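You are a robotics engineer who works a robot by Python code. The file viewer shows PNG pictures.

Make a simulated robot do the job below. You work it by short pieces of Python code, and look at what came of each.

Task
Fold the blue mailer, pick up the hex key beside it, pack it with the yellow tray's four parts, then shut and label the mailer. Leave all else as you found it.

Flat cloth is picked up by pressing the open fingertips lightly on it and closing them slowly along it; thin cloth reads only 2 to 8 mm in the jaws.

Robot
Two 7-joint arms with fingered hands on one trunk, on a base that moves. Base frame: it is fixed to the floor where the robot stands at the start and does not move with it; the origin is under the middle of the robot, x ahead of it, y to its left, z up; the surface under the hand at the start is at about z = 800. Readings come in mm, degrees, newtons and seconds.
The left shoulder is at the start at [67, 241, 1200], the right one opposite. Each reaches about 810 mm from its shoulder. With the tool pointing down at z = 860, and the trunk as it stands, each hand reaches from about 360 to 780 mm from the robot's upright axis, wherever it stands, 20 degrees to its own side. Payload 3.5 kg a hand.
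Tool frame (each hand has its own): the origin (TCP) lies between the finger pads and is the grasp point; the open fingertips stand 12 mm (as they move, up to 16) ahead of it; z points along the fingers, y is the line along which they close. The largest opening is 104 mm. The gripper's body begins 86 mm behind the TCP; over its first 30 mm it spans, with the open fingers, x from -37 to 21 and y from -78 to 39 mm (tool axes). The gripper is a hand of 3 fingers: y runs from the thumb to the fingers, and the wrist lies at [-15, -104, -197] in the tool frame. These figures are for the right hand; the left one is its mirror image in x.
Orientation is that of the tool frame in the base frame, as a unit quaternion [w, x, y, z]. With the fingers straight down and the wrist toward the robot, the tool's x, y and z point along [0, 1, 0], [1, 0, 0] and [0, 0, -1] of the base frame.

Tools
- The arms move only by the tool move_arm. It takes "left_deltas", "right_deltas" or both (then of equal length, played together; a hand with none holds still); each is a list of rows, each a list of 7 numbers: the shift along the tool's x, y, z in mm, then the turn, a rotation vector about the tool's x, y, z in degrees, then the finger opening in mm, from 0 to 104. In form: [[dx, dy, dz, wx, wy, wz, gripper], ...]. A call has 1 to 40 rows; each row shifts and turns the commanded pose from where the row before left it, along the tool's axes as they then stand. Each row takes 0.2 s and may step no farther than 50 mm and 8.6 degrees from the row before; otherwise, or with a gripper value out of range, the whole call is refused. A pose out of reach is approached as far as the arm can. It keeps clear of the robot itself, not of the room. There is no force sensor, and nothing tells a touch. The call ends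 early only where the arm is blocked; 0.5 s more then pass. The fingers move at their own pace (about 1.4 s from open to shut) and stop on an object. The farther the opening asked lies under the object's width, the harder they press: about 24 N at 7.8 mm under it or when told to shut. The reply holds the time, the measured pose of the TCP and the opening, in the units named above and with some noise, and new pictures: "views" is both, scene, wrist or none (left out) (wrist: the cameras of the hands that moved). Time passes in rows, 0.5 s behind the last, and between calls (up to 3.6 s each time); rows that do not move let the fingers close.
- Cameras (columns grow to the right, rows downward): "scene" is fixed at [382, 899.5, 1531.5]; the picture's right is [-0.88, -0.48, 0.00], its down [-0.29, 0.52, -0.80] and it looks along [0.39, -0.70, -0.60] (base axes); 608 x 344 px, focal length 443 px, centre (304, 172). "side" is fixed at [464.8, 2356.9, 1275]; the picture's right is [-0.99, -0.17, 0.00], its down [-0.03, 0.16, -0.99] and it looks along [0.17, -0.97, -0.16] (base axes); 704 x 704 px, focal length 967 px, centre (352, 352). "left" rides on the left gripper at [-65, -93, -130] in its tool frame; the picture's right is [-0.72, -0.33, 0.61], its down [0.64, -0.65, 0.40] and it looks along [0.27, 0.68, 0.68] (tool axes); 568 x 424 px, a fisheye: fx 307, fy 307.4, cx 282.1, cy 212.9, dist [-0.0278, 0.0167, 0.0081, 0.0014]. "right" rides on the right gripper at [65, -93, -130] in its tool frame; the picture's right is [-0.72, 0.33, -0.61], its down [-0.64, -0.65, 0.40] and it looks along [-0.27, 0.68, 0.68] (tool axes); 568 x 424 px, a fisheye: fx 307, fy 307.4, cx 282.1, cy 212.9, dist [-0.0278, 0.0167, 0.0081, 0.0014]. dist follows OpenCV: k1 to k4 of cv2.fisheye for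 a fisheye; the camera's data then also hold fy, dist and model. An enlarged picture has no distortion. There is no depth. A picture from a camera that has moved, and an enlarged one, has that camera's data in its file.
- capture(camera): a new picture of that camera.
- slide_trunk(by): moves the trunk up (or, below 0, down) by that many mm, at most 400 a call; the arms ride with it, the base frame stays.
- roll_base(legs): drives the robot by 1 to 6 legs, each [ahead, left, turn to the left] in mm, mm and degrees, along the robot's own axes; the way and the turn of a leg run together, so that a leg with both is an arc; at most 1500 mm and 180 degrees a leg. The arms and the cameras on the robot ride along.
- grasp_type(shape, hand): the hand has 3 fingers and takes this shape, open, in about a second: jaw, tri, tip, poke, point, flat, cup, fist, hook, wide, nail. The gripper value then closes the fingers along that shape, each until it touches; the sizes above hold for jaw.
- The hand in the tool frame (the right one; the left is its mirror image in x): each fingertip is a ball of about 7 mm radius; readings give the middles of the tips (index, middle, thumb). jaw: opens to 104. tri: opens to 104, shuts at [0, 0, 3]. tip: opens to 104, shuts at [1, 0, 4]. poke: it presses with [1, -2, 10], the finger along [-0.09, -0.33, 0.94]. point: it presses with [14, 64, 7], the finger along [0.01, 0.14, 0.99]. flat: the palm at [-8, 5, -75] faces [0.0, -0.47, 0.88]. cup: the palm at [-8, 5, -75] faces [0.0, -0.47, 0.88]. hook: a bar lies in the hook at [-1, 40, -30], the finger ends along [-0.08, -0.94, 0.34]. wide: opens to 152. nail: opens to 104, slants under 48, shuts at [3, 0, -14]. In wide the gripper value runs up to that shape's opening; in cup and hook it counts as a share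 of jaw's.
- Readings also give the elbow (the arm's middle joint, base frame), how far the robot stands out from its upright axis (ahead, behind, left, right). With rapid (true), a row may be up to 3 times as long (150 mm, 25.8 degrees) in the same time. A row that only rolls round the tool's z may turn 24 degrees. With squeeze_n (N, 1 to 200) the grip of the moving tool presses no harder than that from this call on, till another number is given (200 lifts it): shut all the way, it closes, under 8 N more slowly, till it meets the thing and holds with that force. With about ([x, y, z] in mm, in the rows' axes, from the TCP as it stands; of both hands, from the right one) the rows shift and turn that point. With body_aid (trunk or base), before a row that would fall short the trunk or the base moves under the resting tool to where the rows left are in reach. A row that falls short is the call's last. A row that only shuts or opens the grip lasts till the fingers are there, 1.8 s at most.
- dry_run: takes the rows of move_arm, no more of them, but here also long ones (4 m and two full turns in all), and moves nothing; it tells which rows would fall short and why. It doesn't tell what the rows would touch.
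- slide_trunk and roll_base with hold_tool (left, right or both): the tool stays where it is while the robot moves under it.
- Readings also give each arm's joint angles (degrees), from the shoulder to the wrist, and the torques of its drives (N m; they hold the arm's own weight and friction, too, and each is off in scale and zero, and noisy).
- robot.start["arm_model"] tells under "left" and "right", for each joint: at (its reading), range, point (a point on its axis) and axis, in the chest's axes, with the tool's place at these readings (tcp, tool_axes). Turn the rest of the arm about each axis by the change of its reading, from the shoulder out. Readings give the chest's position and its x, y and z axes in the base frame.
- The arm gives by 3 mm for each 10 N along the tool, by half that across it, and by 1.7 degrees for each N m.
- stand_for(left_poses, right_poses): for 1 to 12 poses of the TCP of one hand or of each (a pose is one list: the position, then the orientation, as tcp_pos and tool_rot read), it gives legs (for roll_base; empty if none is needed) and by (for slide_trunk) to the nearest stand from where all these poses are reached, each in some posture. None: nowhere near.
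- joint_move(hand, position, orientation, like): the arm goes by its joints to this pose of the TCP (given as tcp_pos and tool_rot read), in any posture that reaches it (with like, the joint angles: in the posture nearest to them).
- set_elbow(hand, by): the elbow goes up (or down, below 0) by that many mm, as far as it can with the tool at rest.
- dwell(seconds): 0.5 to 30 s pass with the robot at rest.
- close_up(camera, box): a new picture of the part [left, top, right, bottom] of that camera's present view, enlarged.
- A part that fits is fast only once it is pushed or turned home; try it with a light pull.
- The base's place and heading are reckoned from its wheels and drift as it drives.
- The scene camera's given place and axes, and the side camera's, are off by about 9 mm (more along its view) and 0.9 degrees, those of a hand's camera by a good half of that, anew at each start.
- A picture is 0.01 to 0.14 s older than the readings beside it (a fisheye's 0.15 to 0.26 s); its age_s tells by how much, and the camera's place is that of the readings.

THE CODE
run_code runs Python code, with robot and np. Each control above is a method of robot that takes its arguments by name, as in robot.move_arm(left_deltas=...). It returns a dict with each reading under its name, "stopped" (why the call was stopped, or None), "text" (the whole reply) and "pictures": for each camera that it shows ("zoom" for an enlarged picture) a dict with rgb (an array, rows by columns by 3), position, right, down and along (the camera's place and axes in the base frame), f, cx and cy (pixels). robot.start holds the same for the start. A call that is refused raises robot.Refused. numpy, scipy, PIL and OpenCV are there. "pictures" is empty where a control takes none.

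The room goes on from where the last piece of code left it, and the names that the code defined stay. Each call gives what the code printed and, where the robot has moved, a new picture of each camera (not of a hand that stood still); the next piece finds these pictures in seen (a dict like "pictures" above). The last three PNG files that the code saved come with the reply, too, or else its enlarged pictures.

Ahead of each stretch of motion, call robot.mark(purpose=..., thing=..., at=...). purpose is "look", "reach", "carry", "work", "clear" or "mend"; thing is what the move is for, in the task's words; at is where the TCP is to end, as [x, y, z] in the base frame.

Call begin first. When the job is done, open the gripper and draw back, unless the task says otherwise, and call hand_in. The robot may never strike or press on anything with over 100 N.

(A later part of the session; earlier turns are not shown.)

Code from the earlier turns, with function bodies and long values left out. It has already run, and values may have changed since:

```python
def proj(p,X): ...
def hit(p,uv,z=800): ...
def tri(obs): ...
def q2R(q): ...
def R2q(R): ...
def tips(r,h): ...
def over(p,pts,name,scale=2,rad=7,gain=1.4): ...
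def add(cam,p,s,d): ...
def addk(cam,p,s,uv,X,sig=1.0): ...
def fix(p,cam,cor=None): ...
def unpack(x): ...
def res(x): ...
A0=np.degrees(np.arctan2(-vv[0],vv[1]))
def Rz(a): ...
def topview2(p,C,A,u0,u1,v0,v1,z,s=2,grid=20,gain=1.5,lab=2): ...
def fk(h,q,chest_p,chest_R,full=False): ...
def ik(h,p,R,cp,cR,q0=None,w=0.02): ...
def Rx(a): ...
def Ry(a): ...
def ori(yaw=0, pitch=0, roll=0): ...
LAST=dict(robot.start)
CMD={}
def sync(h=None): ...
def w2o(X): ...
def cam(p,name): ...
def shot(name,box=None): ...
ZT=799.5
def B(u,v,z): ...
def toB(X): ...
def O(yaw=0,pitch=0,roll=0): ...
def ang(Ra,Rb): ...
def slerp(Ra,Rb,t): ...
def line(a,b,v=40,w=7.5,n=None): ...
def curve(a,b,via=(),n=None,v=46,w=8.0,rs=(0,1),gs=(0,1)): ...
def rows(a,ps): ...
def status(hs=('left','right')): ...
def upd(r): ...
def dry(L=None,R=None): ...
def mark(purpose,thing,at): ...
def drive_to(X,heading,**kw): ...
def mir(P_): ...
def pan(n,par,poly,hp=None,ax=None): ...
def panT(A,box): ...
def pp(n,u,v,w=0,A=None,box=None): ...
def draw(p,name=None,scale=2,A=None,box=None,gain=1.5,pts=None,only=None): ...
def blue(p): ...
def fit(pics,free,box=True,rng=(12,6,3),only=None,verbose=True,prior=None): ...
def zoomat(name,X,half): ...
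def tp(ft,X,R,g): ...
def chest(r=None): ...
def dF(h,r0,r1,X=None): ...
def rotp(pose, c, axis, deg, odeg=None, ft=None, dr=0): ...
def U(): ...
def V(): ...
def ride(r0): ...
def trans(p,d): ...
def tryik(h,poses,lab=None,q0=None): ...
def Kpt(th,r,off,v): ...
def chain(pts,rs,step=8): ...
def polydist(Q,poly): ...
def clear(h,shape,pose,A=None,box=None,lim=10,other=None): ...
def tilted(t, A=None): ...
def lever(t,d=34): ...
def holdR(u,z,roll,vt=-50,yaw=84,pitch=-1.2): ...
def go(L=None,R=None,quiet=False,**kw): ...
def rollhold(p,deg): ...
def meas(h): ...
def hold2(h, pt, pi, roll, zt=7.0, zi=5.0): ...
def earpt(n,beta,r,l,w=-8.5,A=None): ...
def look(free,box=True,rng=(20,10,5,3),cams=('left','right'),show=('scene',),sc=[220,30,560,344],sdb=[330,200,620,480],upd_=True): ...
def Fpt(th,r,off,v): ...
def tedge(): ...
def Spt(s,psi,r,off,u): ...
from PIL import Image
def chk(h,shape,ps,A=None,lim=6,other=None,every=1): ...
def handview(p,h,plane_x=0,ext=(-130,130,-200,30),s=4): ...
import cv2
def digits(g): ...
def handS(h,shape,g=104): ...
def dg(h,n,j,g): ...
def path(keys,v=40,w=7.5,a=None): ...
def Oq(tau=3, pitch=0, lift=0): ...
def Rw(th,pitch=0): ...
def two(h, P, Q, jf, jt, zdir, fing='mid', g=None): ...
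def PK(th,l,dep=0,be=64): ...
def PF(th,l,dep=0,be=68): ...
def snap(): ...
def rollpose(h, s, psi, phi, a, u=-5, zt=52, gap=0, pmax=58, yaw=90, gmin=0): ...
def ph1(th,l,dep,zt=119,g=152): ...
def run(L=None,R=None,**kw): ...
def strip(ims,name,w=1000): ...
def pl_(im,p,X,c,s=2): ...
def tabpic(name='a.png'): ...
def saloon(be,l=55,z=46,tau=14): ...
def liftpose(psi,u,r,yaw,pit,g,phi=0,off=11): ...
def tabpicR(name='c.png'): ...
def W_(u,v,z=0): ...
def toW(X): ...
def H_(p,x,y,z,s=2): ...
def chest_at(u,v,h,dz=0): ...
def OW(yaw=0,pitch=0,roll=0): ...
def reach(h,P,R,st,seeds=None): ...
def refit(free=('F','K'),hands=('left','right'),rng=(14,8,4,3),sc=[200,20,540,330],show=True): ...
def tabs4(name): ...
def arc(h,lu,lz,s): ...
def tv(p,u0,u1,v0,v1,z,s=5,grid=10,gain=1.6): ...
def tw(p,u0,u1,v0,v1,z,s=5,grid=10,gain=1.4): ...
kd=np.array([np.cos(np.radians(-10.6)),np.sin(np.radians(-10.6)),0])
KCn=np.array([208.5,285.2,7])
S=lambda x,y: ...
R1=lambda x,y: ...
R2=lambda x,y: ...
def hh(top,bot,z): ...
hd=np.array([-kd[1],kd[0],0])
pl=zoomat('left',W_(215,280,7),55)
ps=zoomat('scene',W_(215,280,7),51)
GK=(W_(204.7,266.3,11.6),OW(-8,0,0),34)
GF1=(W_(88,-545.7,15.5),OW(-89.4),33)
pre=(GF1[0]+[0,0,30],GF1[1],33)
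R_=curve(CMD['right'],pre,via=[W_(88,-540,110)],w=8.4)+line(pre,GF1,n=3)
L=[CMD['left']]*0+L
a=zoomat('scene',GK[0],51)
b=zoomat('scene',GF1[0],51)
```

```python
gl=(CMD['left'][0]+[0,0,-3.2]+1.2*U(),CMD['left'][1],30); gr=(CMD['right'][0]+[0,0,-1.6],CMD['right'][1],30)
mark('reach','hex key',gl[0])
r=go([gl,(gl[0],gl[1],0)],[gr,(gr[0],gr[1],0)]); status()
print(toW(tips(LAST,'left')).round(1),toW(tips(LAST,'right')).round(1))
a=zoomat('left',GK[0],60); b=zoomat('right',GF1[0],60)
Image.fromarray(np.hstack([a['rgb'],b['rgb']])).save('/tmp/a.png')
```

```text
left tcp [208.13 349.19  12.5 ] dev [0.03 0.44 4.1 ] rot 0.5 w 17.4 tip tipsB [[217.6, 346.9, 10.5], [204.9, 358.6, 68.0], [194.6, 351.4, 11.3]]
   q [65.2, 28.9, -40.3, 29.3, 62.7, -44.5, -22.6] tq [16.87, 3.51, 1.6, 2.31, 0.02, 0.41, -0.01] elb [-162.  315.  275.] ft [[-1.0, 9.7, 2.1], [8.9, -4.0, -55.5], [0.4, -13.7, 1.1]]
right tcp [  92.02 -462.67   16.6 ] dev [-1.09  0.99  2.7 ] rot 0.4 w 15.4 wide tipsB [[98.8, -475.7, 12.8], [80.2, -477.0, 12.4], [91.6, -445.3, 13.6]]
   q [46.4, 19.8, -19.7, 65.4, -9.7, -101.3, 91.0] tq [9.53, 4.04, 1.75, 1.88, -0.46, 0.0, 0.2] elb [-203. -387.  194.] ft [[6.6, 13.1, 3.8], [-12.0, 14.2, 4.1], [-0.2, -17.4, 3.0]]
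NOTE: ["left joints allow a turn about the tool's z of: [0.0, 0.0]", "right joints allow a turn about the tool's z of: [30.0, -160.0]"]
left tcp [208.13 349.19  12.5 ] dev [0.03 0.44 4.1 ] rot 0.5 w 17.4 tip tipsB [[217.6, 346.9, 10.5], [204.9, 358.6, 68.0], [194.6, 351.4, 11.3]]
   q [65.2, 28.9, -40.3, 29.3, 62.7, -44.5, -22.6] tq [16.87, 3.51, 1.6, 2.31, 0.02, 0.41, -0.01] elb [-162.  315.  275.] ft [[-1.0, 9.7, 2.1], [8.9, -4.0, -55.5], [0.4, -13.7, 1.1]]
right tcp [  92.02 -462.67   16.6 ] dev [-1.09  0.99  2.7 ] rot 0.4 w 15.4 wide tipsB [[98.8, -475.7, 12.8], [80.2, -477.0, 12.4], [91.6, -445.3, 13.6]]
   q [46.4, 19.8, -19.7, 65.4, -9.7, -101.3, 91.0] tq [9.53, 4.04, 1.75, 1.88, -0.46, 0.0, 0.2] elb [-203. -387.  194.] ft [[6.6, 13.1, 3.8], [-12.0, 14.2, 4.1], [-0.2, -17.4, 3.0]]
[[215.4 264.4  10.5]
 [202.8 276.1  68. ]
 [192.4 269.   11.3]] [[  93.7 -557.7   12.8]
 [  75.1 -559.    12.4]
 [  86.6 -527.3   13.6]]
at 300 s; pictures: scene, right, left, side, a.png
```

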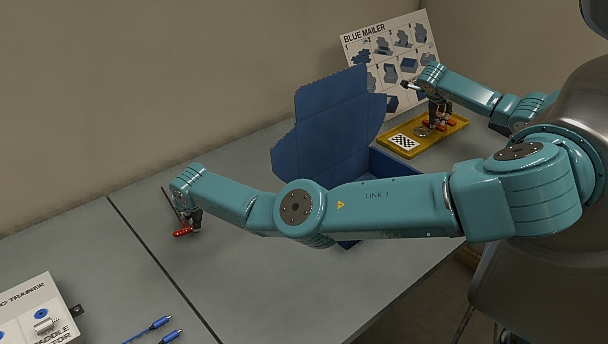

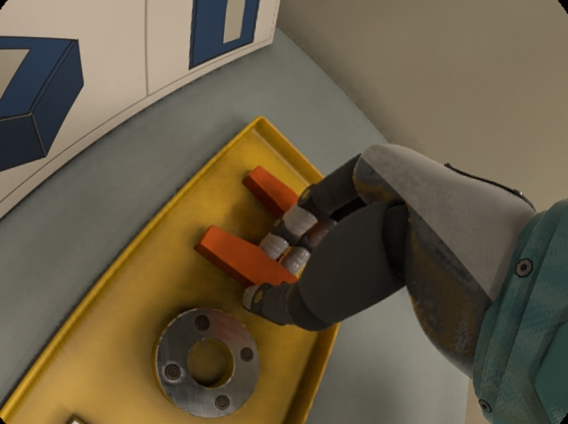

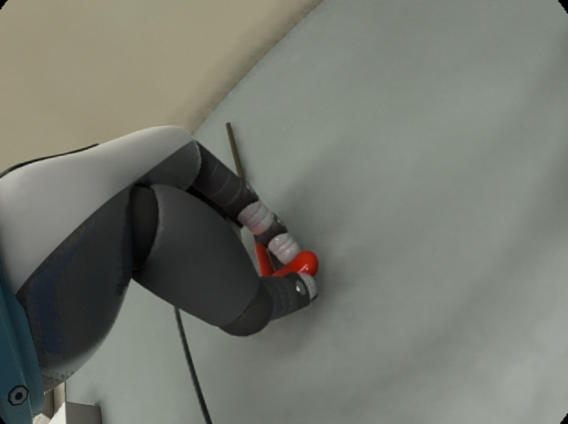

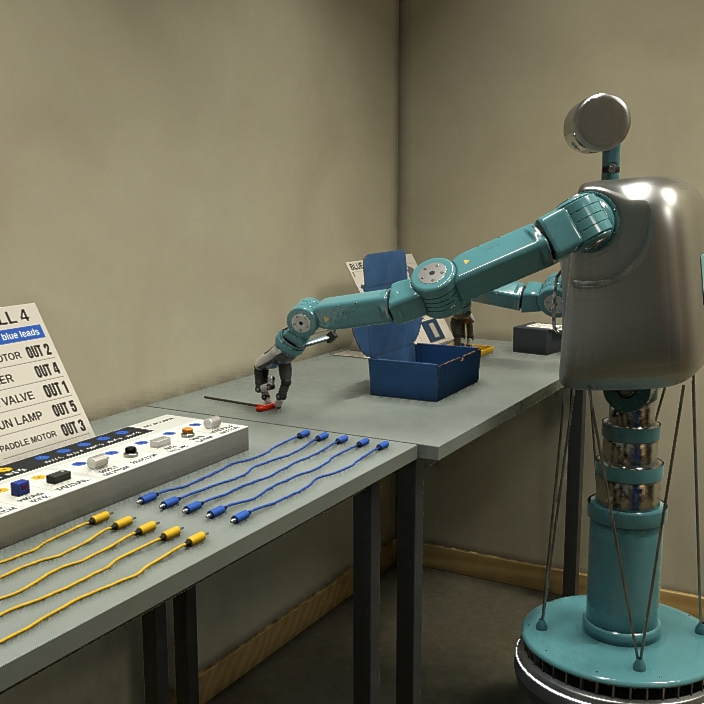

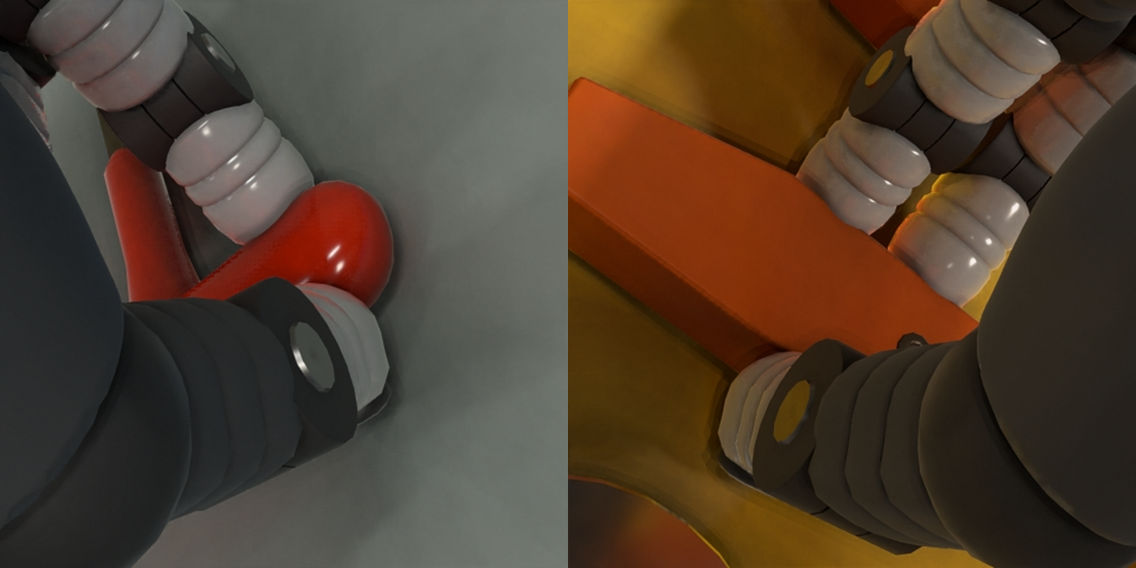

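```python
l0=meas('left'); r0=meas('right')
lt=(l0[0]+[0,0,95]-25*U(),CMD['left'][1],0)
L=[(l0[0]+[0,0,4],CMD['left'][1],0)]; L+=curve(L[-1],lt,via=[l0[0]+[0,0,60]],n=5)
rt=(r0[0]+[0,0,105]-20*U()+20*V(),CMD['right'][1],0)
R_=[(r0[0]+[0,0,4],CMD['right'][1],0)]; R_+=curve(R_[-1],rt,via=[r0[0]+[0,0,70]],n=5)
mark('carry','hex key',B(17,78,16))
r=run(L,R_); status()
a=zoomat('left',CMD['left'][0]+60*U(),130); b=zoomat('right',CMD['right'][0],70)
Image.fromarray(np.hstack([a['rgb'],b['rgb']])).save('/tmp/a.png')
a=zoomat('scene',CMD['left'][0]+70*U(),70); b=zoomat('side',CMD['left'][0]+70*U(),70)
Image.fromarray(a['rgb']).resize((1216,688)).save('/tmp/b.png'); Image.fromarray(b['rgb']).save('/tmp/c.png'); ka,kb=a,b
```

```text
dry 6 rows: every row is in reach
left fingertips at the last pose, as now bent (base frame): [[982.0, 381.0, 907.0], [973.0, 396.0, 965.0], [961.0, 393.0, 908.0]]
right fingertips at the last pose, as now bent (base frame): [[630.0, -348.0, 917.0], [612.0, -344.0, 917.0], [632.0, -317.0, 918.0]]
left tcp [182.41 348.53 109.  ] dev [-0.72 -0.66  1.5 ] rot 0.4 w 0.0 tip tipsB [[185.9, 346.0, 105.1], [179.9, 357.5, 160.9], [179.1, 350.7, 107.1]]
   q [63.3, 44.3, -43.5, 62.1, 59.8, -58.7, -1.3] tq [16.86, 5.69, 3.27, 3.26, 0.19, 0.73, 0.17] elb [-203.  384.  292.] ft [[-2.0, 3.8, 3.9], [8.6, -3.4, -51.9], [1.7, -3.6, 1.9]]
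right tcp [  72.13 -439.52  120.8 ] dev [ 0.11  3.14 -0.8 ] rot 0.3 w 14.5 wide tipsB [[75.6, -453.0, 116.4], [61.9, -453.0, 117.6], [71.7, -422.1, 117.7]]
   q [46.7, 6.6, 0.1, 84.3, -35.7, -115.0, 67.1] tq [13.29, 3.08, -0.29, 3.75, -0.44, 0.19, 0.26] elb [-192. -327.  189.] ft [[3.3, 13.5, 4.5], [-10.4, 13.3, 3.2], [-0.2, -17.4, 3.0]]
NOTE: ["left joints allow a turn about the tool's z of: [30.0, -90.0]", "right joints allow a turn about the tool's z of: [70.0, -190.0]"]
left tcp [182.41 348.53 109.  ] dev [-0.72 -0.66  1.5 ] rot 0.4 w 0.0 tip tipsB [[185.9, 346.0, 105.1], [179.9, 357.5, 160.9], [179.1, 350.7, 107.1]]
   q [63.3, 44.3, -43.5, 62.1, 59.8, -58.7, -1.3] tq [16.86, 5.69, 3.27, 3.26, 0.19, 0.73, 0.17] elb [-203.  384.  292.] ft [[-2.0, 3.8, 3.9], [8.6, -3.4, -51.9], [1.7, -3.6, 1.9]]
right tcp [  72.13 -439.52  120.8 ] dev [ 0.11  3.14 -0.8 ] rot 0.3 w 14.5 wide tipsB [[75.6, -453.0, 116.4], [61.9, -453.0, 117.6], [71.7, -422.1, 117.7]]
   q [46.7, 6.6, 0.1, 84.3, -35.7, -115.0, 67.1] tq [13.29, 3.08, -0.29, 3.75, -0.44, 0.19, 0.26] elb [-192. -327.  189.] ft [[3.3, 13.5, 4.5], [-10.4, 13.3, 3.2], [-0.2, -17.4, 3.0]]
at 301 s; pictures: scene, right, left, side, a.png, b.png, c.png
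```

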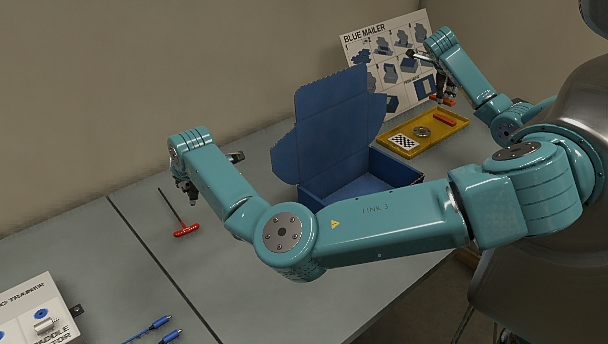

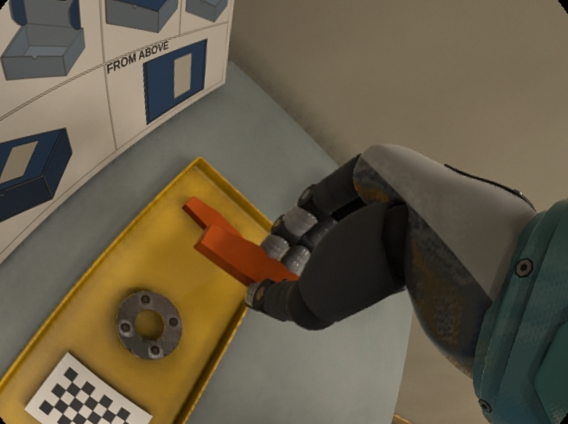

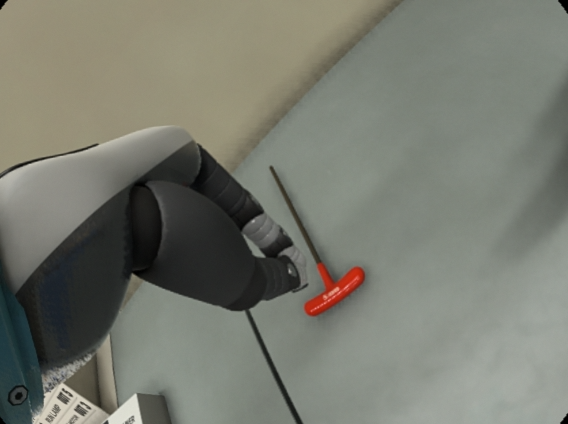

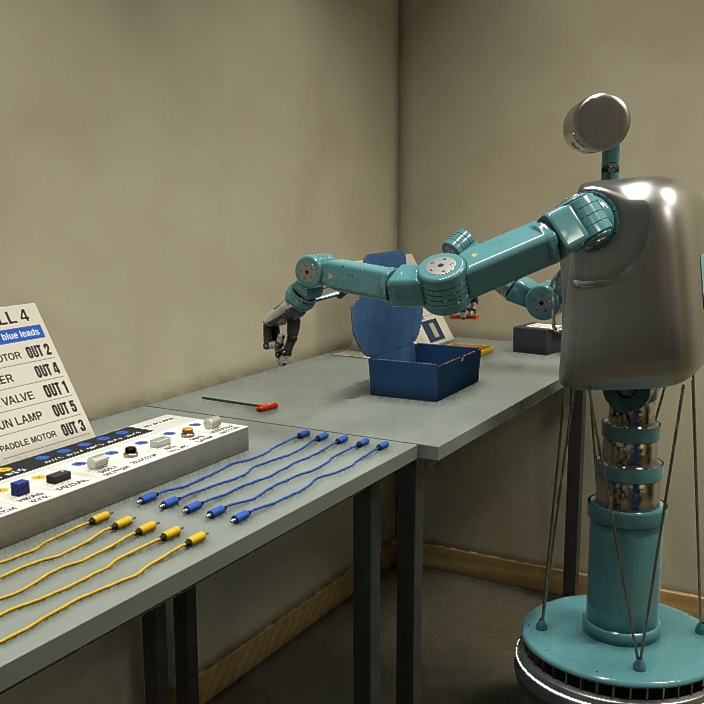

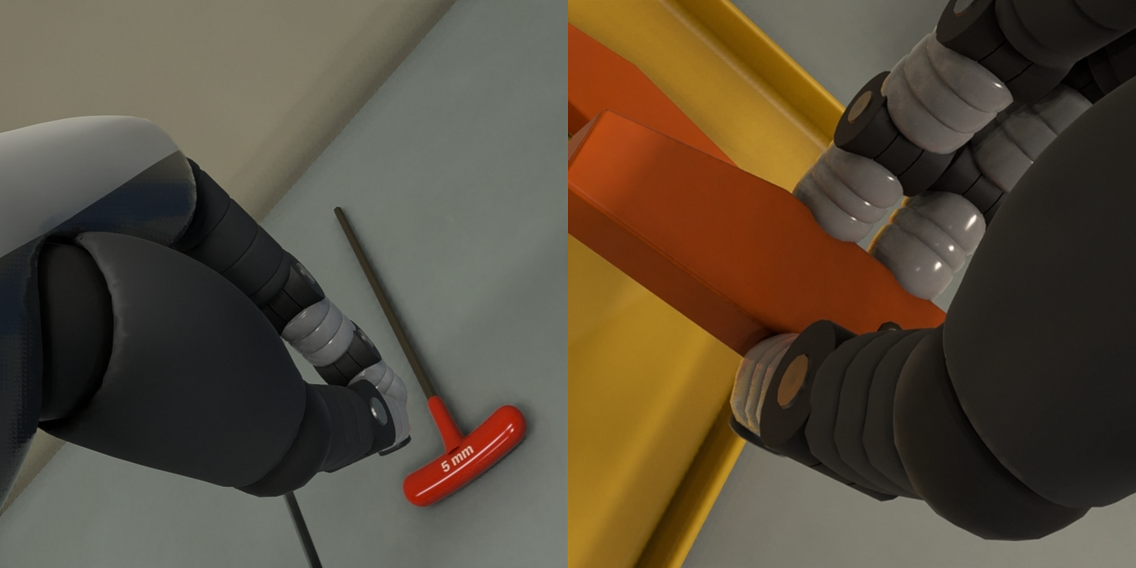

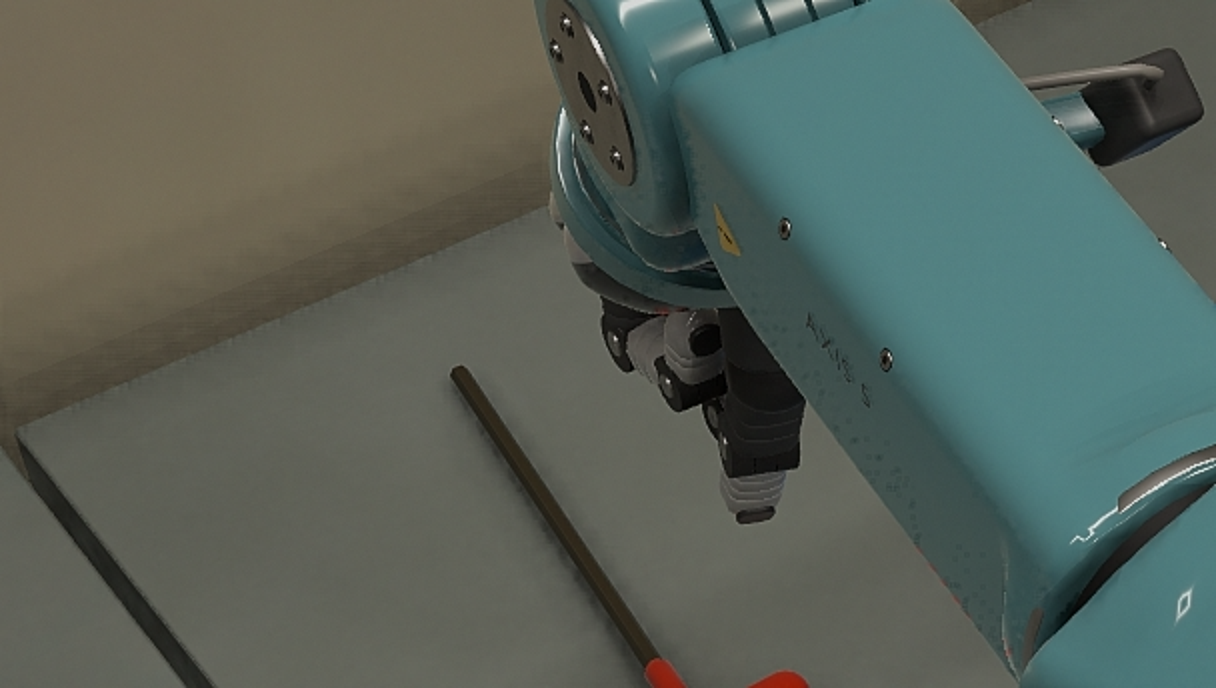

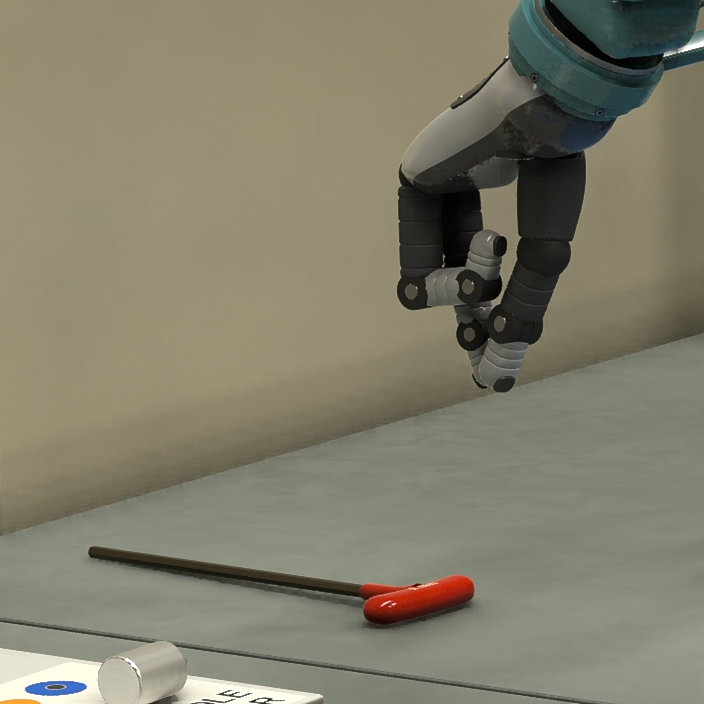

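```python
pl=zoomat('left',W_(280,275,7),90); ps=zoomat('scene',W_(280,275,7),51)
a=tw(pl,180,410,230,330,6,s=4); b=tw(ps,180,410,230,330,6,s=4)
Image.fromarray(np.hstack([a,b])).save('/tmp/a.png')
zc=zoomat('right',W_(250,-620,60),60); Image.fromarray(shot('right',[90,25,230,135])['rgb']).save('/tmp/b.png'); card=shot('right',[90,25,230,135])
print(LAST['robot x, y, heading'],LAST['chest position'],LAST['chest axes'],LAST['trunk travel left (down, up)'],LAST['stands out'])
```

```text
[229.3, 199.9, -17.9] [274.4, 188.1, 1204.4] [[0.9438, -0.3043, -0.1287], [0.3069, 0.9518, 0.0], [0.1225, -0.0395, 0.9917]] [-298.0, 456.0] [694.0, 240.0, 511.0, 441.0]
at 301 s; pictures: a.png, b.png
```

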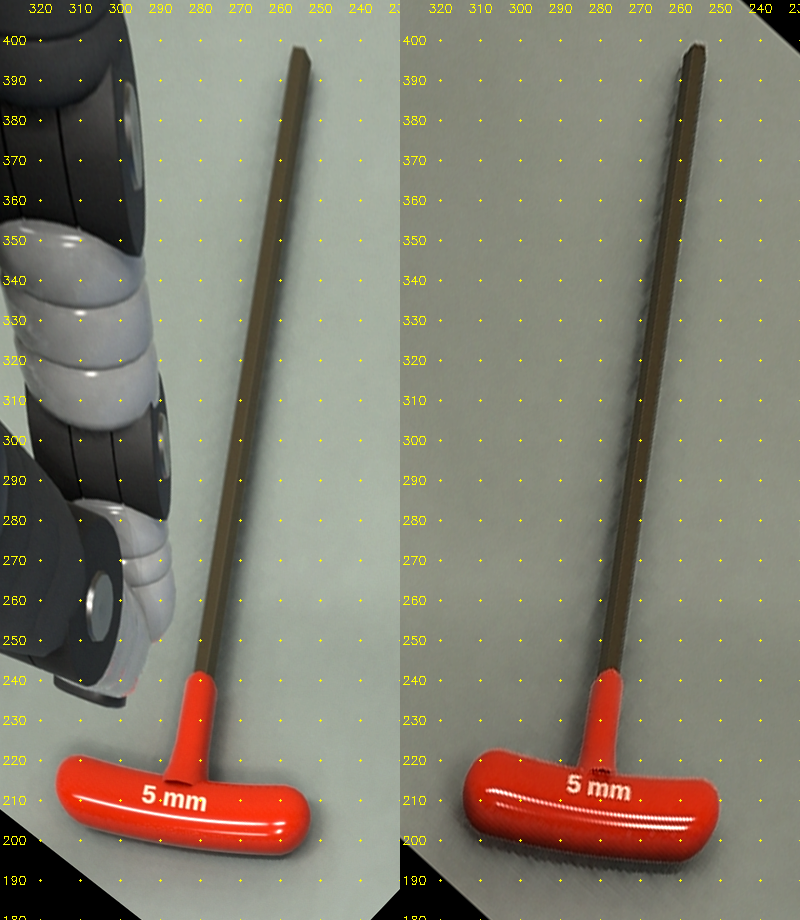

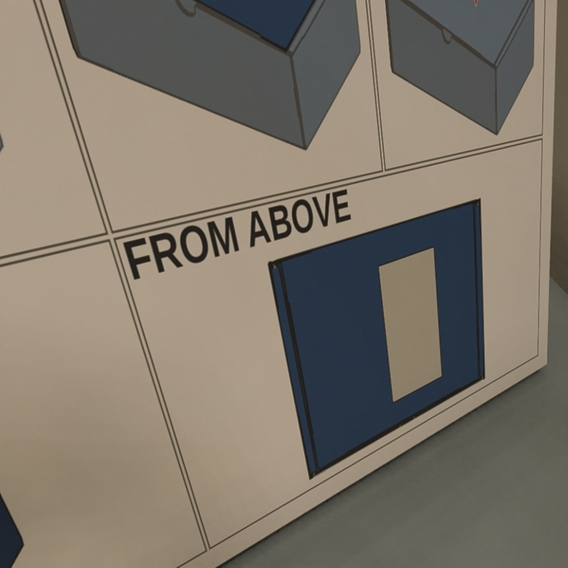

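```python
KC2=np.array([207.0,283.5,7]); kang=-8.3; kd=np.array([np.cos(np.radians(kang)),np.sin(np.radians(kang)),0]); hd=np.array([-kd[1],kd[0],0])
def circ(p,X,r,im,col,s):
    uv=proj(p,X)[0]; rr=r*p['f']/np.dot(X-p['position'],p['along']); cv2.circle(im,(int(uv[0]*s*8),int(uv[1]*s*8)),int(rr*s*8),col,1,cv2.LINE_AA,3)
z1=zoomat('side',W_(205,280,55),40); im=cv2.resize(z1['rgb'],None,fx=1.5,fy=1.5,interpolation=cv2.INTER_CUBIC)
T=tips(LAST,'left')
for X in (T[0],T[2]): circ(z1,X,7,im,(255,255,0),1.5)
for sg in (-1,1): circ(z1,W_(*(KC2+sg*24.5*hd+1.5*kd)),7,im,(0,255,255),1.5)
circ(z1,W_(*(KC2+192*kd+[0,0,-4.3])),2.7,im,(0,255,255),1.5)
Image.fromarray(im).save('/tmp/a.png')
cp_=np.array(LAST['chest position']); cR_=np.array(LAST['chest axes']).T
for d in (25,60):
    for pitch,roll in [(0,0),(0,-15),(0,-20),(0,-25),(0,-30),(0,-35)]:
        P=W_(*(KC2+d*kd+[0,0,4])); R=OW(kang+90,pitch,roll)
        q,e=ik('left',P,R,cp_,cR_,[55,40,-30,50,40,-50,-80]); print(d,pitch,roll,round(e,1),q.round(), (R[:,2]@Rz(A0)).round(2))
```

```text
25 0 0 39.2 [ 73.   9. -18.  11. -18. -62.  89.] [ 0.  0. -1.]
25 0 -15 11.4 [ 72.  11. -28.  11.  -9. -55.  99.] [ 0.26 -0.04 -0.97]
25 0 -20 2.7 [ 71.  11. -29.  12.  -9. -53. 102.] [ 0.34 -0.05 -0.94]
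25 0 -25 0.1 [ 61.  14. -22.  29. -14. -57. 103.] [ 0.42 -0.06 -0.91]
25 0 -30 0.1 [ 55.  13. -11.  39. -22. -56. 102.] [ 0.49 -0.07 -0.87]
25 0 -35 0.1 [ 50.  11.  -2.  44. -28. -52. 102.] [ 0.57 -0.08 -0.82]
60 0 0 61.7 [ 73.   7.  -1.  11. -35. -56.  89.] [ 0.  0. -1.]
60 0 -15 35.1 [ 71.   9. -13.  11. -24. -50.  99.] [ 0.26 -0.04 -0.97]
60 0 -20 26.9 [ 70.   8.  -1.  11. -35. -47. 100.] [ 0.34 -0.05 -0.94]
60 0 -25 19.1 [ 70.   7.  12.  12. -49. -43. 103.] [ 0.42 -0.06 -0.91]
60 0 -30 11.8 [ 69.   9.  -3.  11. -37. -41. 109.] [ 0.49 -0.07 -0.87]
60 0 -35 5.3 [ 67.   9.  -3.  12. -39. -38. 114.] [ 0.57 -0.08 -0.82]
at 301 s; pictures: a.png
```

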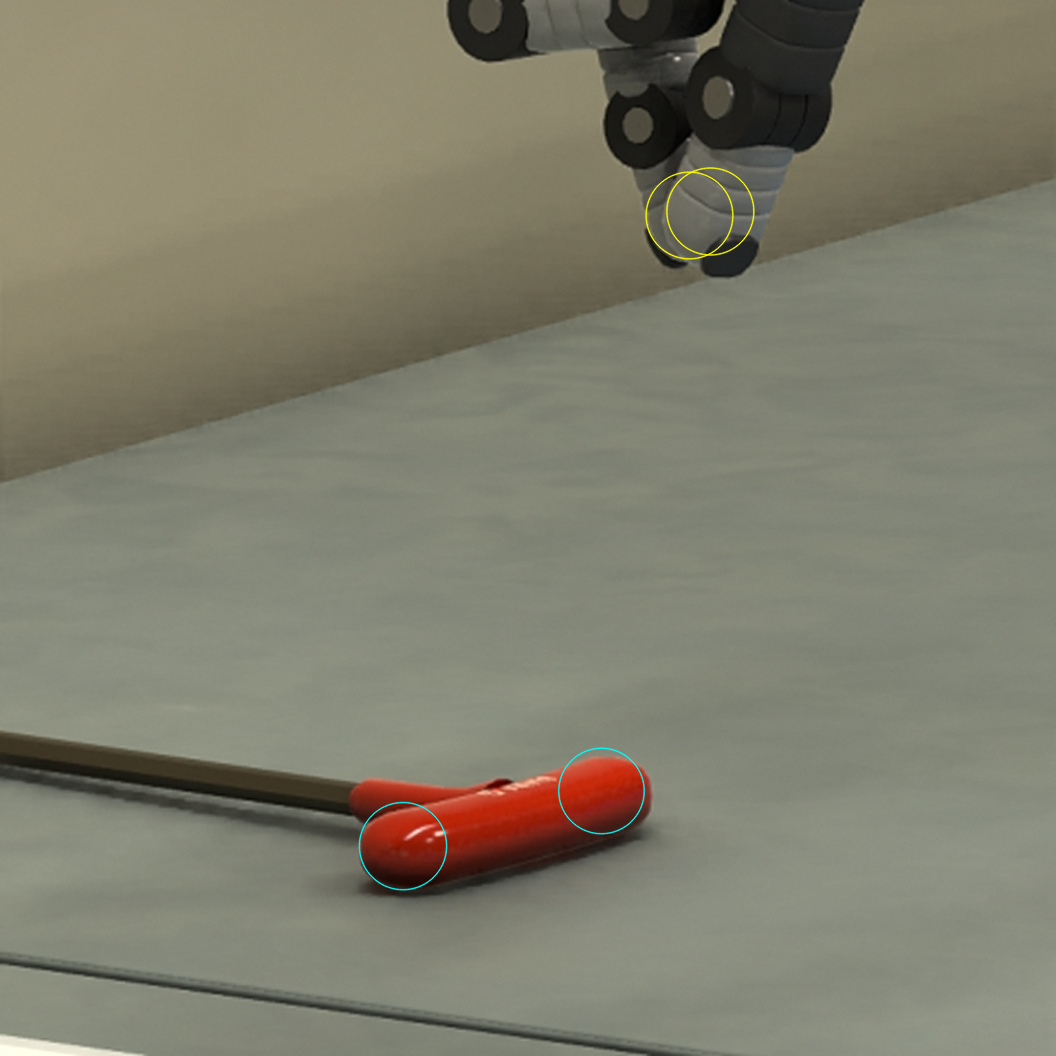

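```python
GP=W_(*(KC2-15.5*hd+0.7*kd))
mark('mend','hex key',GP)
r=upd(robot.grasp_type(shape='nail',hand='left')); CMD['left']=(CMD['left'][0],CMD['left'][1],104); print(LAST['left_width'],LAST['left_fingertips'])
sync('left')
hov=(np.r_[GP[:2],ZT+32]-2.0*OW(kang)[:,0]*-1*0,OW(kang),28)
L=curve(CMD['left'],hov,via=[np.r_[GP[:2],ZT+70]],n=6)
r=run(L,None); status(('left',)); print(toW(tips(LAST,'left')).round(1))
z1=zoomat('side',W_(205,270,45),40); im=cv2.resize(z1['rgb'],None,fx=1.5,fy=1.5,interpolation=cv2.INTER_CUBIC)
T=tips(LAST,'left')
for X in (T[0],T[2]): circ(z1,X,7,im,(255,255,0),1.5)
Image.fromarray(im).save('/tmp/a.png')
a=zoomat('left',GP,70); b=zoomat('right',CMD['right'][0],70)
Image.fromarray(np.hstack([a['rgb'],b['rgb']])).save('/tmp/b.png')
```

```text
93.6 [[-0.2, 54.5, 4.2], [9.1, -4.2, -48.0], [-0.3, -55.4, 2.9]]
dry 6 rows: every row is in reach
left fingertips at the last pose, as now bent (base frame): [[1049.0, 356.0, 829.0], [998.0, 391.0, 879.0], [947.0, 406.0, 830.0]]
left tcp [206.59 350.7   32.4 ] dev [-1.05  0.18  0.4 ] rot 0.2 w 31.5 nail tipsB [[226.6, 345.6, 45.5], [203.7, 360.0, 79.4], [181.1, 352.3, 48.1]]
   q [65.5, 31.8, -42.5, 34.8, 63.1, -47.4, -19.1] tq [19.54, 4.67, 2.0, 4.11, 0.16, 0.71, 0.18] elb [-164.  330.  279.] ft [[-2.2, 20.6, -13.0], [8.8, -4.0, -47.0], [-2.0, -25.4, -15.8]]
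NOTE: ["left joints allow a turn about the tool's z of: [0.0, -70.0]"]
left tcp [206.59 350.7   32.4 ] dev [-1.05  0.18  0.4 ] rot 0.2 w 31.5 nail tipsB [[226.6, 345.6, 45.5], [203.7, 360.0, 79.4], [181.1, 352.3, 48.1]]
   q [65.5, 31.8, -42.5, 34.8, 63.1, -47.4, -19.1] tq [19.54, 4.67, 2.0, 4.11, 0.16, 0.71, 0.18] elb [-164.  330.  279.] ft [[-2.2, 20.6, -13.0], [8.8, -4.0, -47.0], [-2.0, -25.4, -15.8]]
[[224.4 263.1  45.5]
 [201.6 277.5  79.4]
 [178.9 269.9  48.1]]
at 304 s; pictures: scene, left, side, a.png, b.png
```

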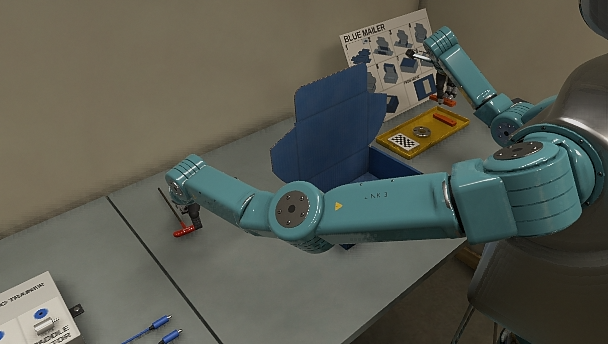

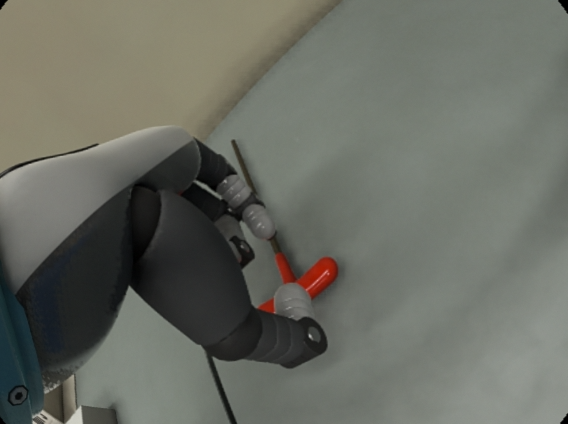

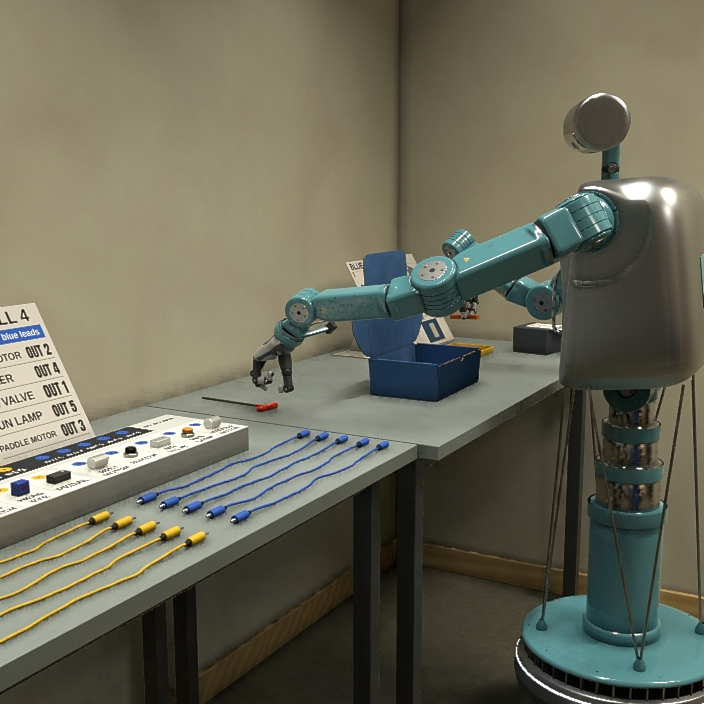

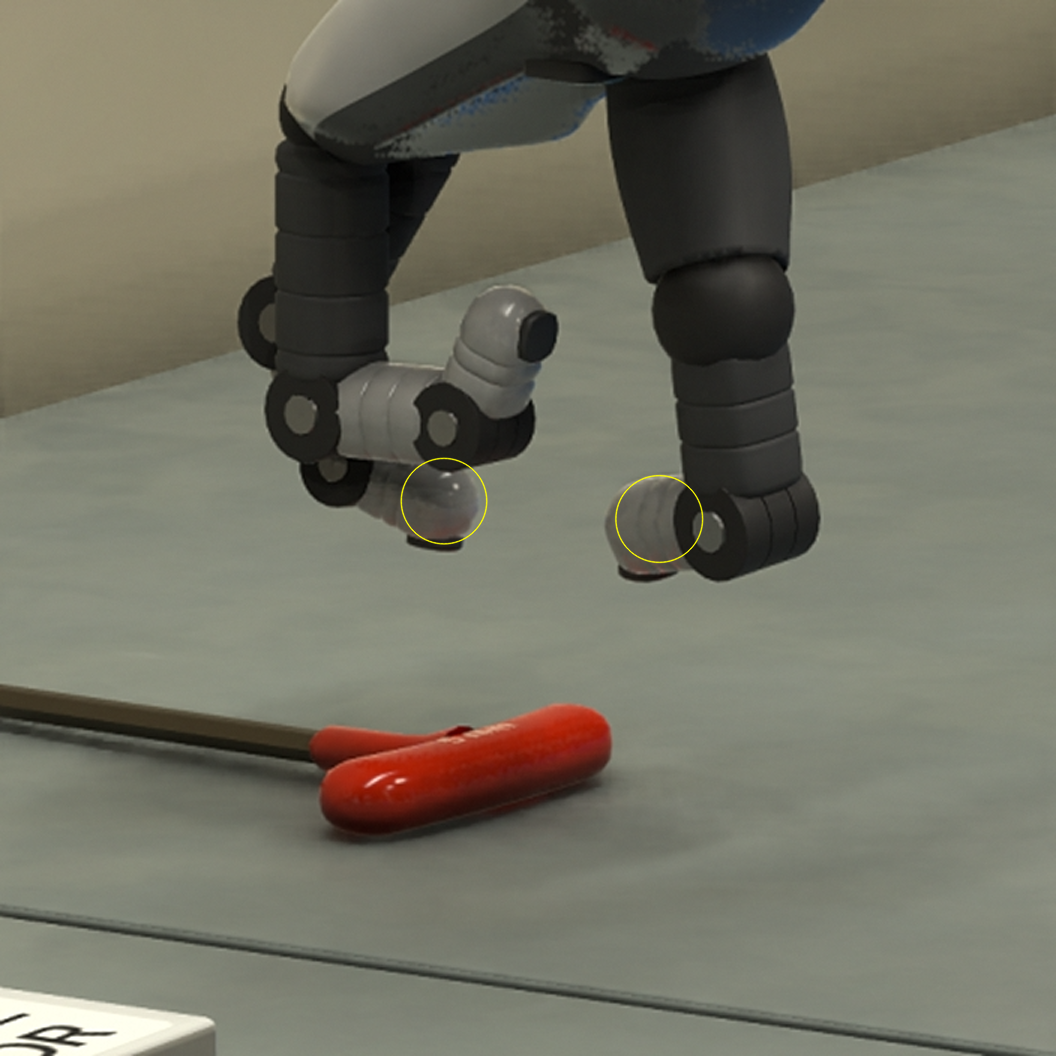

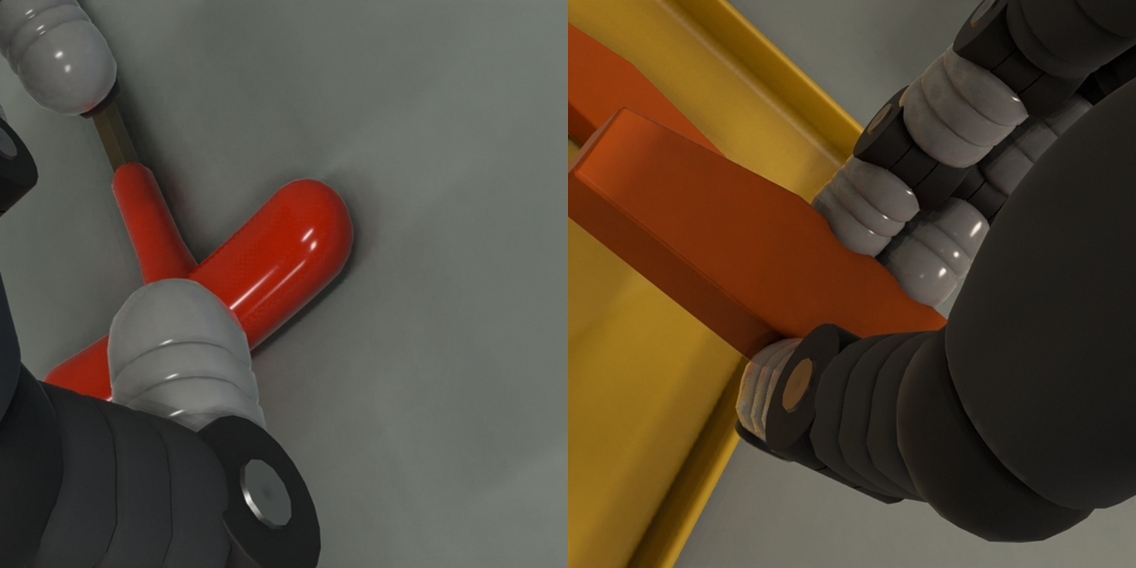

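```python
c=CMD['left']; dn=(c[0]+3.2*U()+0.8*V()+[0,0,-41],c[1],28)
L=[(c[0]+(dn[0]-c[0])*np.array([1,1,f]),c[1],28) for f in (0.45,0.8,0.95,1.0)]
L+=[(dn[0],c[1],0)]
L+=[(dn[0]+[0,0,z]-0.1*z*U(),c[1],0) for z in (8,16,26,38)]
mark('mend','hex key',dn[0])
r=run(L,None,squeeze_n=18); status(('left',)); print(toW(tips(LAST,'left')).round(1))
z1=zoomat('side',W_(290,270,45),65); Image.fromarray(z1['rgb']).resize((1056,1056),Image.BICUBIC).save('/tmp/a.png')
a=zoomat('left',CMD['left'][0]+[0,0,14],70); b=zoomat('right',CMD['right'][0],70)
Image.fromarray(np.hstack([a['rgb'],b['rgb']])).save('/tmp/b.png')
```

```text
dry 9 rows: left hand would fall short: row 3 (row 3: the arm is stretched; short by 4.0 mm and 0.0 degrees; another posture of the arm reaches the last pose; with body_aid the robot looks for a place from which the rows are in reach)
left fingertips at the last pose, as now bent (base frame): [[1016.0, 371.0, 842.0], [998.0, 391.0, 876.0], [974.0, 391.0, 844.0]]
Traceback (most recent call last):
  File "code128", line 6, in <module>
    r=run(L,None,squeeze_n=18); status(('left',)); print(toW(tips(LAST,'left')).round(1))
  File "code83", line 3, in run
    if 'every row is in reach' not in r['text']: raise RuntimeError('not in reach')
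                                                 ^^^^^^^^^^^^^^^^^^^^^^^^^^^^^^^^^^
RuntimeError: not in reach
at 304 s; pictures: scene, side
```

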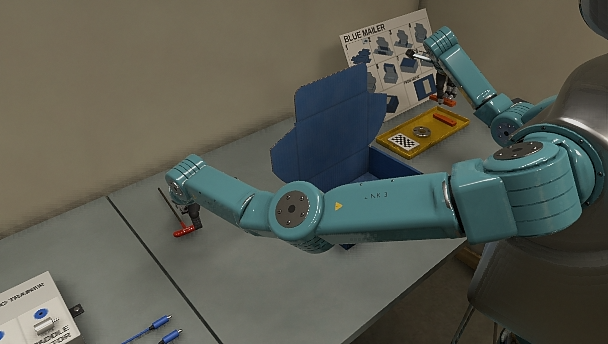

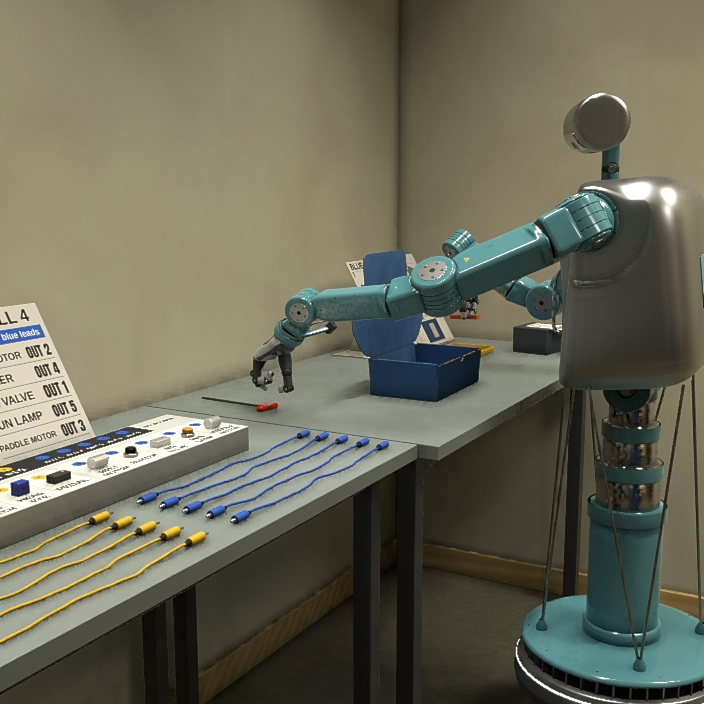

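```python
c=CMD['left']; ftm=np.array([-2,-2.4,-14.]); Xm=c[0]+c[1]@ftm; Xd=Xm+3.2*U()+0.8*V()+[0,0,-41]
for pt in (1.5,2,2.5,3,4):
    Rn=OW(kang,pt,0)
    L=[tp(ftm,Xm+(Xd-Xm)*np.array([1,1,f]),Rn,28) for f in (0.45,0.8,0.95,1.0)]
    L+=[tp(ftm,Xd,Rn,0)]
    L+=[tp(ftm,Xd+[0,0,z]-0.1*z*U(),Rn,0) for z in (8,16,26,38)]
    t=robot.dry_run(left_deltas=rows(c,L))['text']; print(pt,t[:120])
    if 'every row' in t: break
pt+=0.5; Rn=OW(kang,pt,0)
L=[tp(ftm,Xm+(Xd-Xm)*np.array([1,1,f]),Rn,28) for f in (0.45,0.8,0.95,1.0)]+[tp(ftm,Xd,Rn,0)]+[tp(ftm,Xd+[0,0,z]-0.1*z*U(),Rn,0) for z in (8,16,26,38)]
assert pt<=3.5
mark('mend','hex key',L[3][0])
r=run(L,None,squeeze_n=18); status(('left',)); print(toW(tips(LAST,'left')).round(1))
z1=zoomat('side',W_(290,270,45),65); Image.fromarray(z1['rgb']).resize((1056,1056),Image.BICUBIC).save('/tmp/a.png')
a=zoomat('left',CMD['left'][0]+[0,0,14],70); b=zoomat('right',CMD['right'][0],70)
Image.fromarray(np.hstack([a['rgb'],b['rgb']])).save('/tmp/b.png')
```

```text
1.5 every row is in reach
left fingertips at the last pose, as now bent (base frame): [[1015.0, 371.0, 842.0], [997.0, 392.0
dry 9 rows: every row is in reach
left fingertips at the last pose, as now bent (base frame): [[1016.0, 371.0, 843.0], [997.0, 392.0, 876.0], [974.0, 391.0, 843.0]]
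left tcp [206.56 353.1   28.9 ] dev [-0.97  1.85 -0.19] rot 0.2 w 0.1 nail tipsB [[208.9, 348.9, 42.6], [202.3, 362.4, 75.8], [196.5, 352.3, 43.2]]
   q [64.8, 34.1, -46.6, 37.7, 66.7, -44.5, -17.5] tq [19.06, 3.96, 2.6, 2.87, 0.3, 0.81, 0.07] elb [-172.  338.  277.] ft [[-3.8, 3.4, -13.6], [8.8, -4.0, -47.0], [-2.2, -9.4, -14.6]]
NOTE: ["left joints allow a turn about the tool's z of: [0.0, -70.0]"]
left tcp [206.56 353.1   28.9 ] dev [-0.97  1.85 -0.19] rot 0.2 w 0.1 nail tipsB [[208.9, 348.9, 42.6], [202.3, 362.4, 75.8], [196.5, 352.3, 43.2]]
   q [64.8, 34.1, -46.6, 37.7, 66.7, -44.5, -17.5] tq [19.06, 3.96, 2.6, 2.87, 0.3, 0.81, 0.07] elb [-172.  338.  277.] ft [[-3.8, 3.4, -13.6], [8.8, -4.0, -47.0], [-2.2, -9.4, -14.6]]
[[206.7 266.4  42.6]
 [200.2 280.   75.8]
 [194.3 269.9  43.2]]
at 307 s; pictures: scene, left, side, a.png, b.png
```

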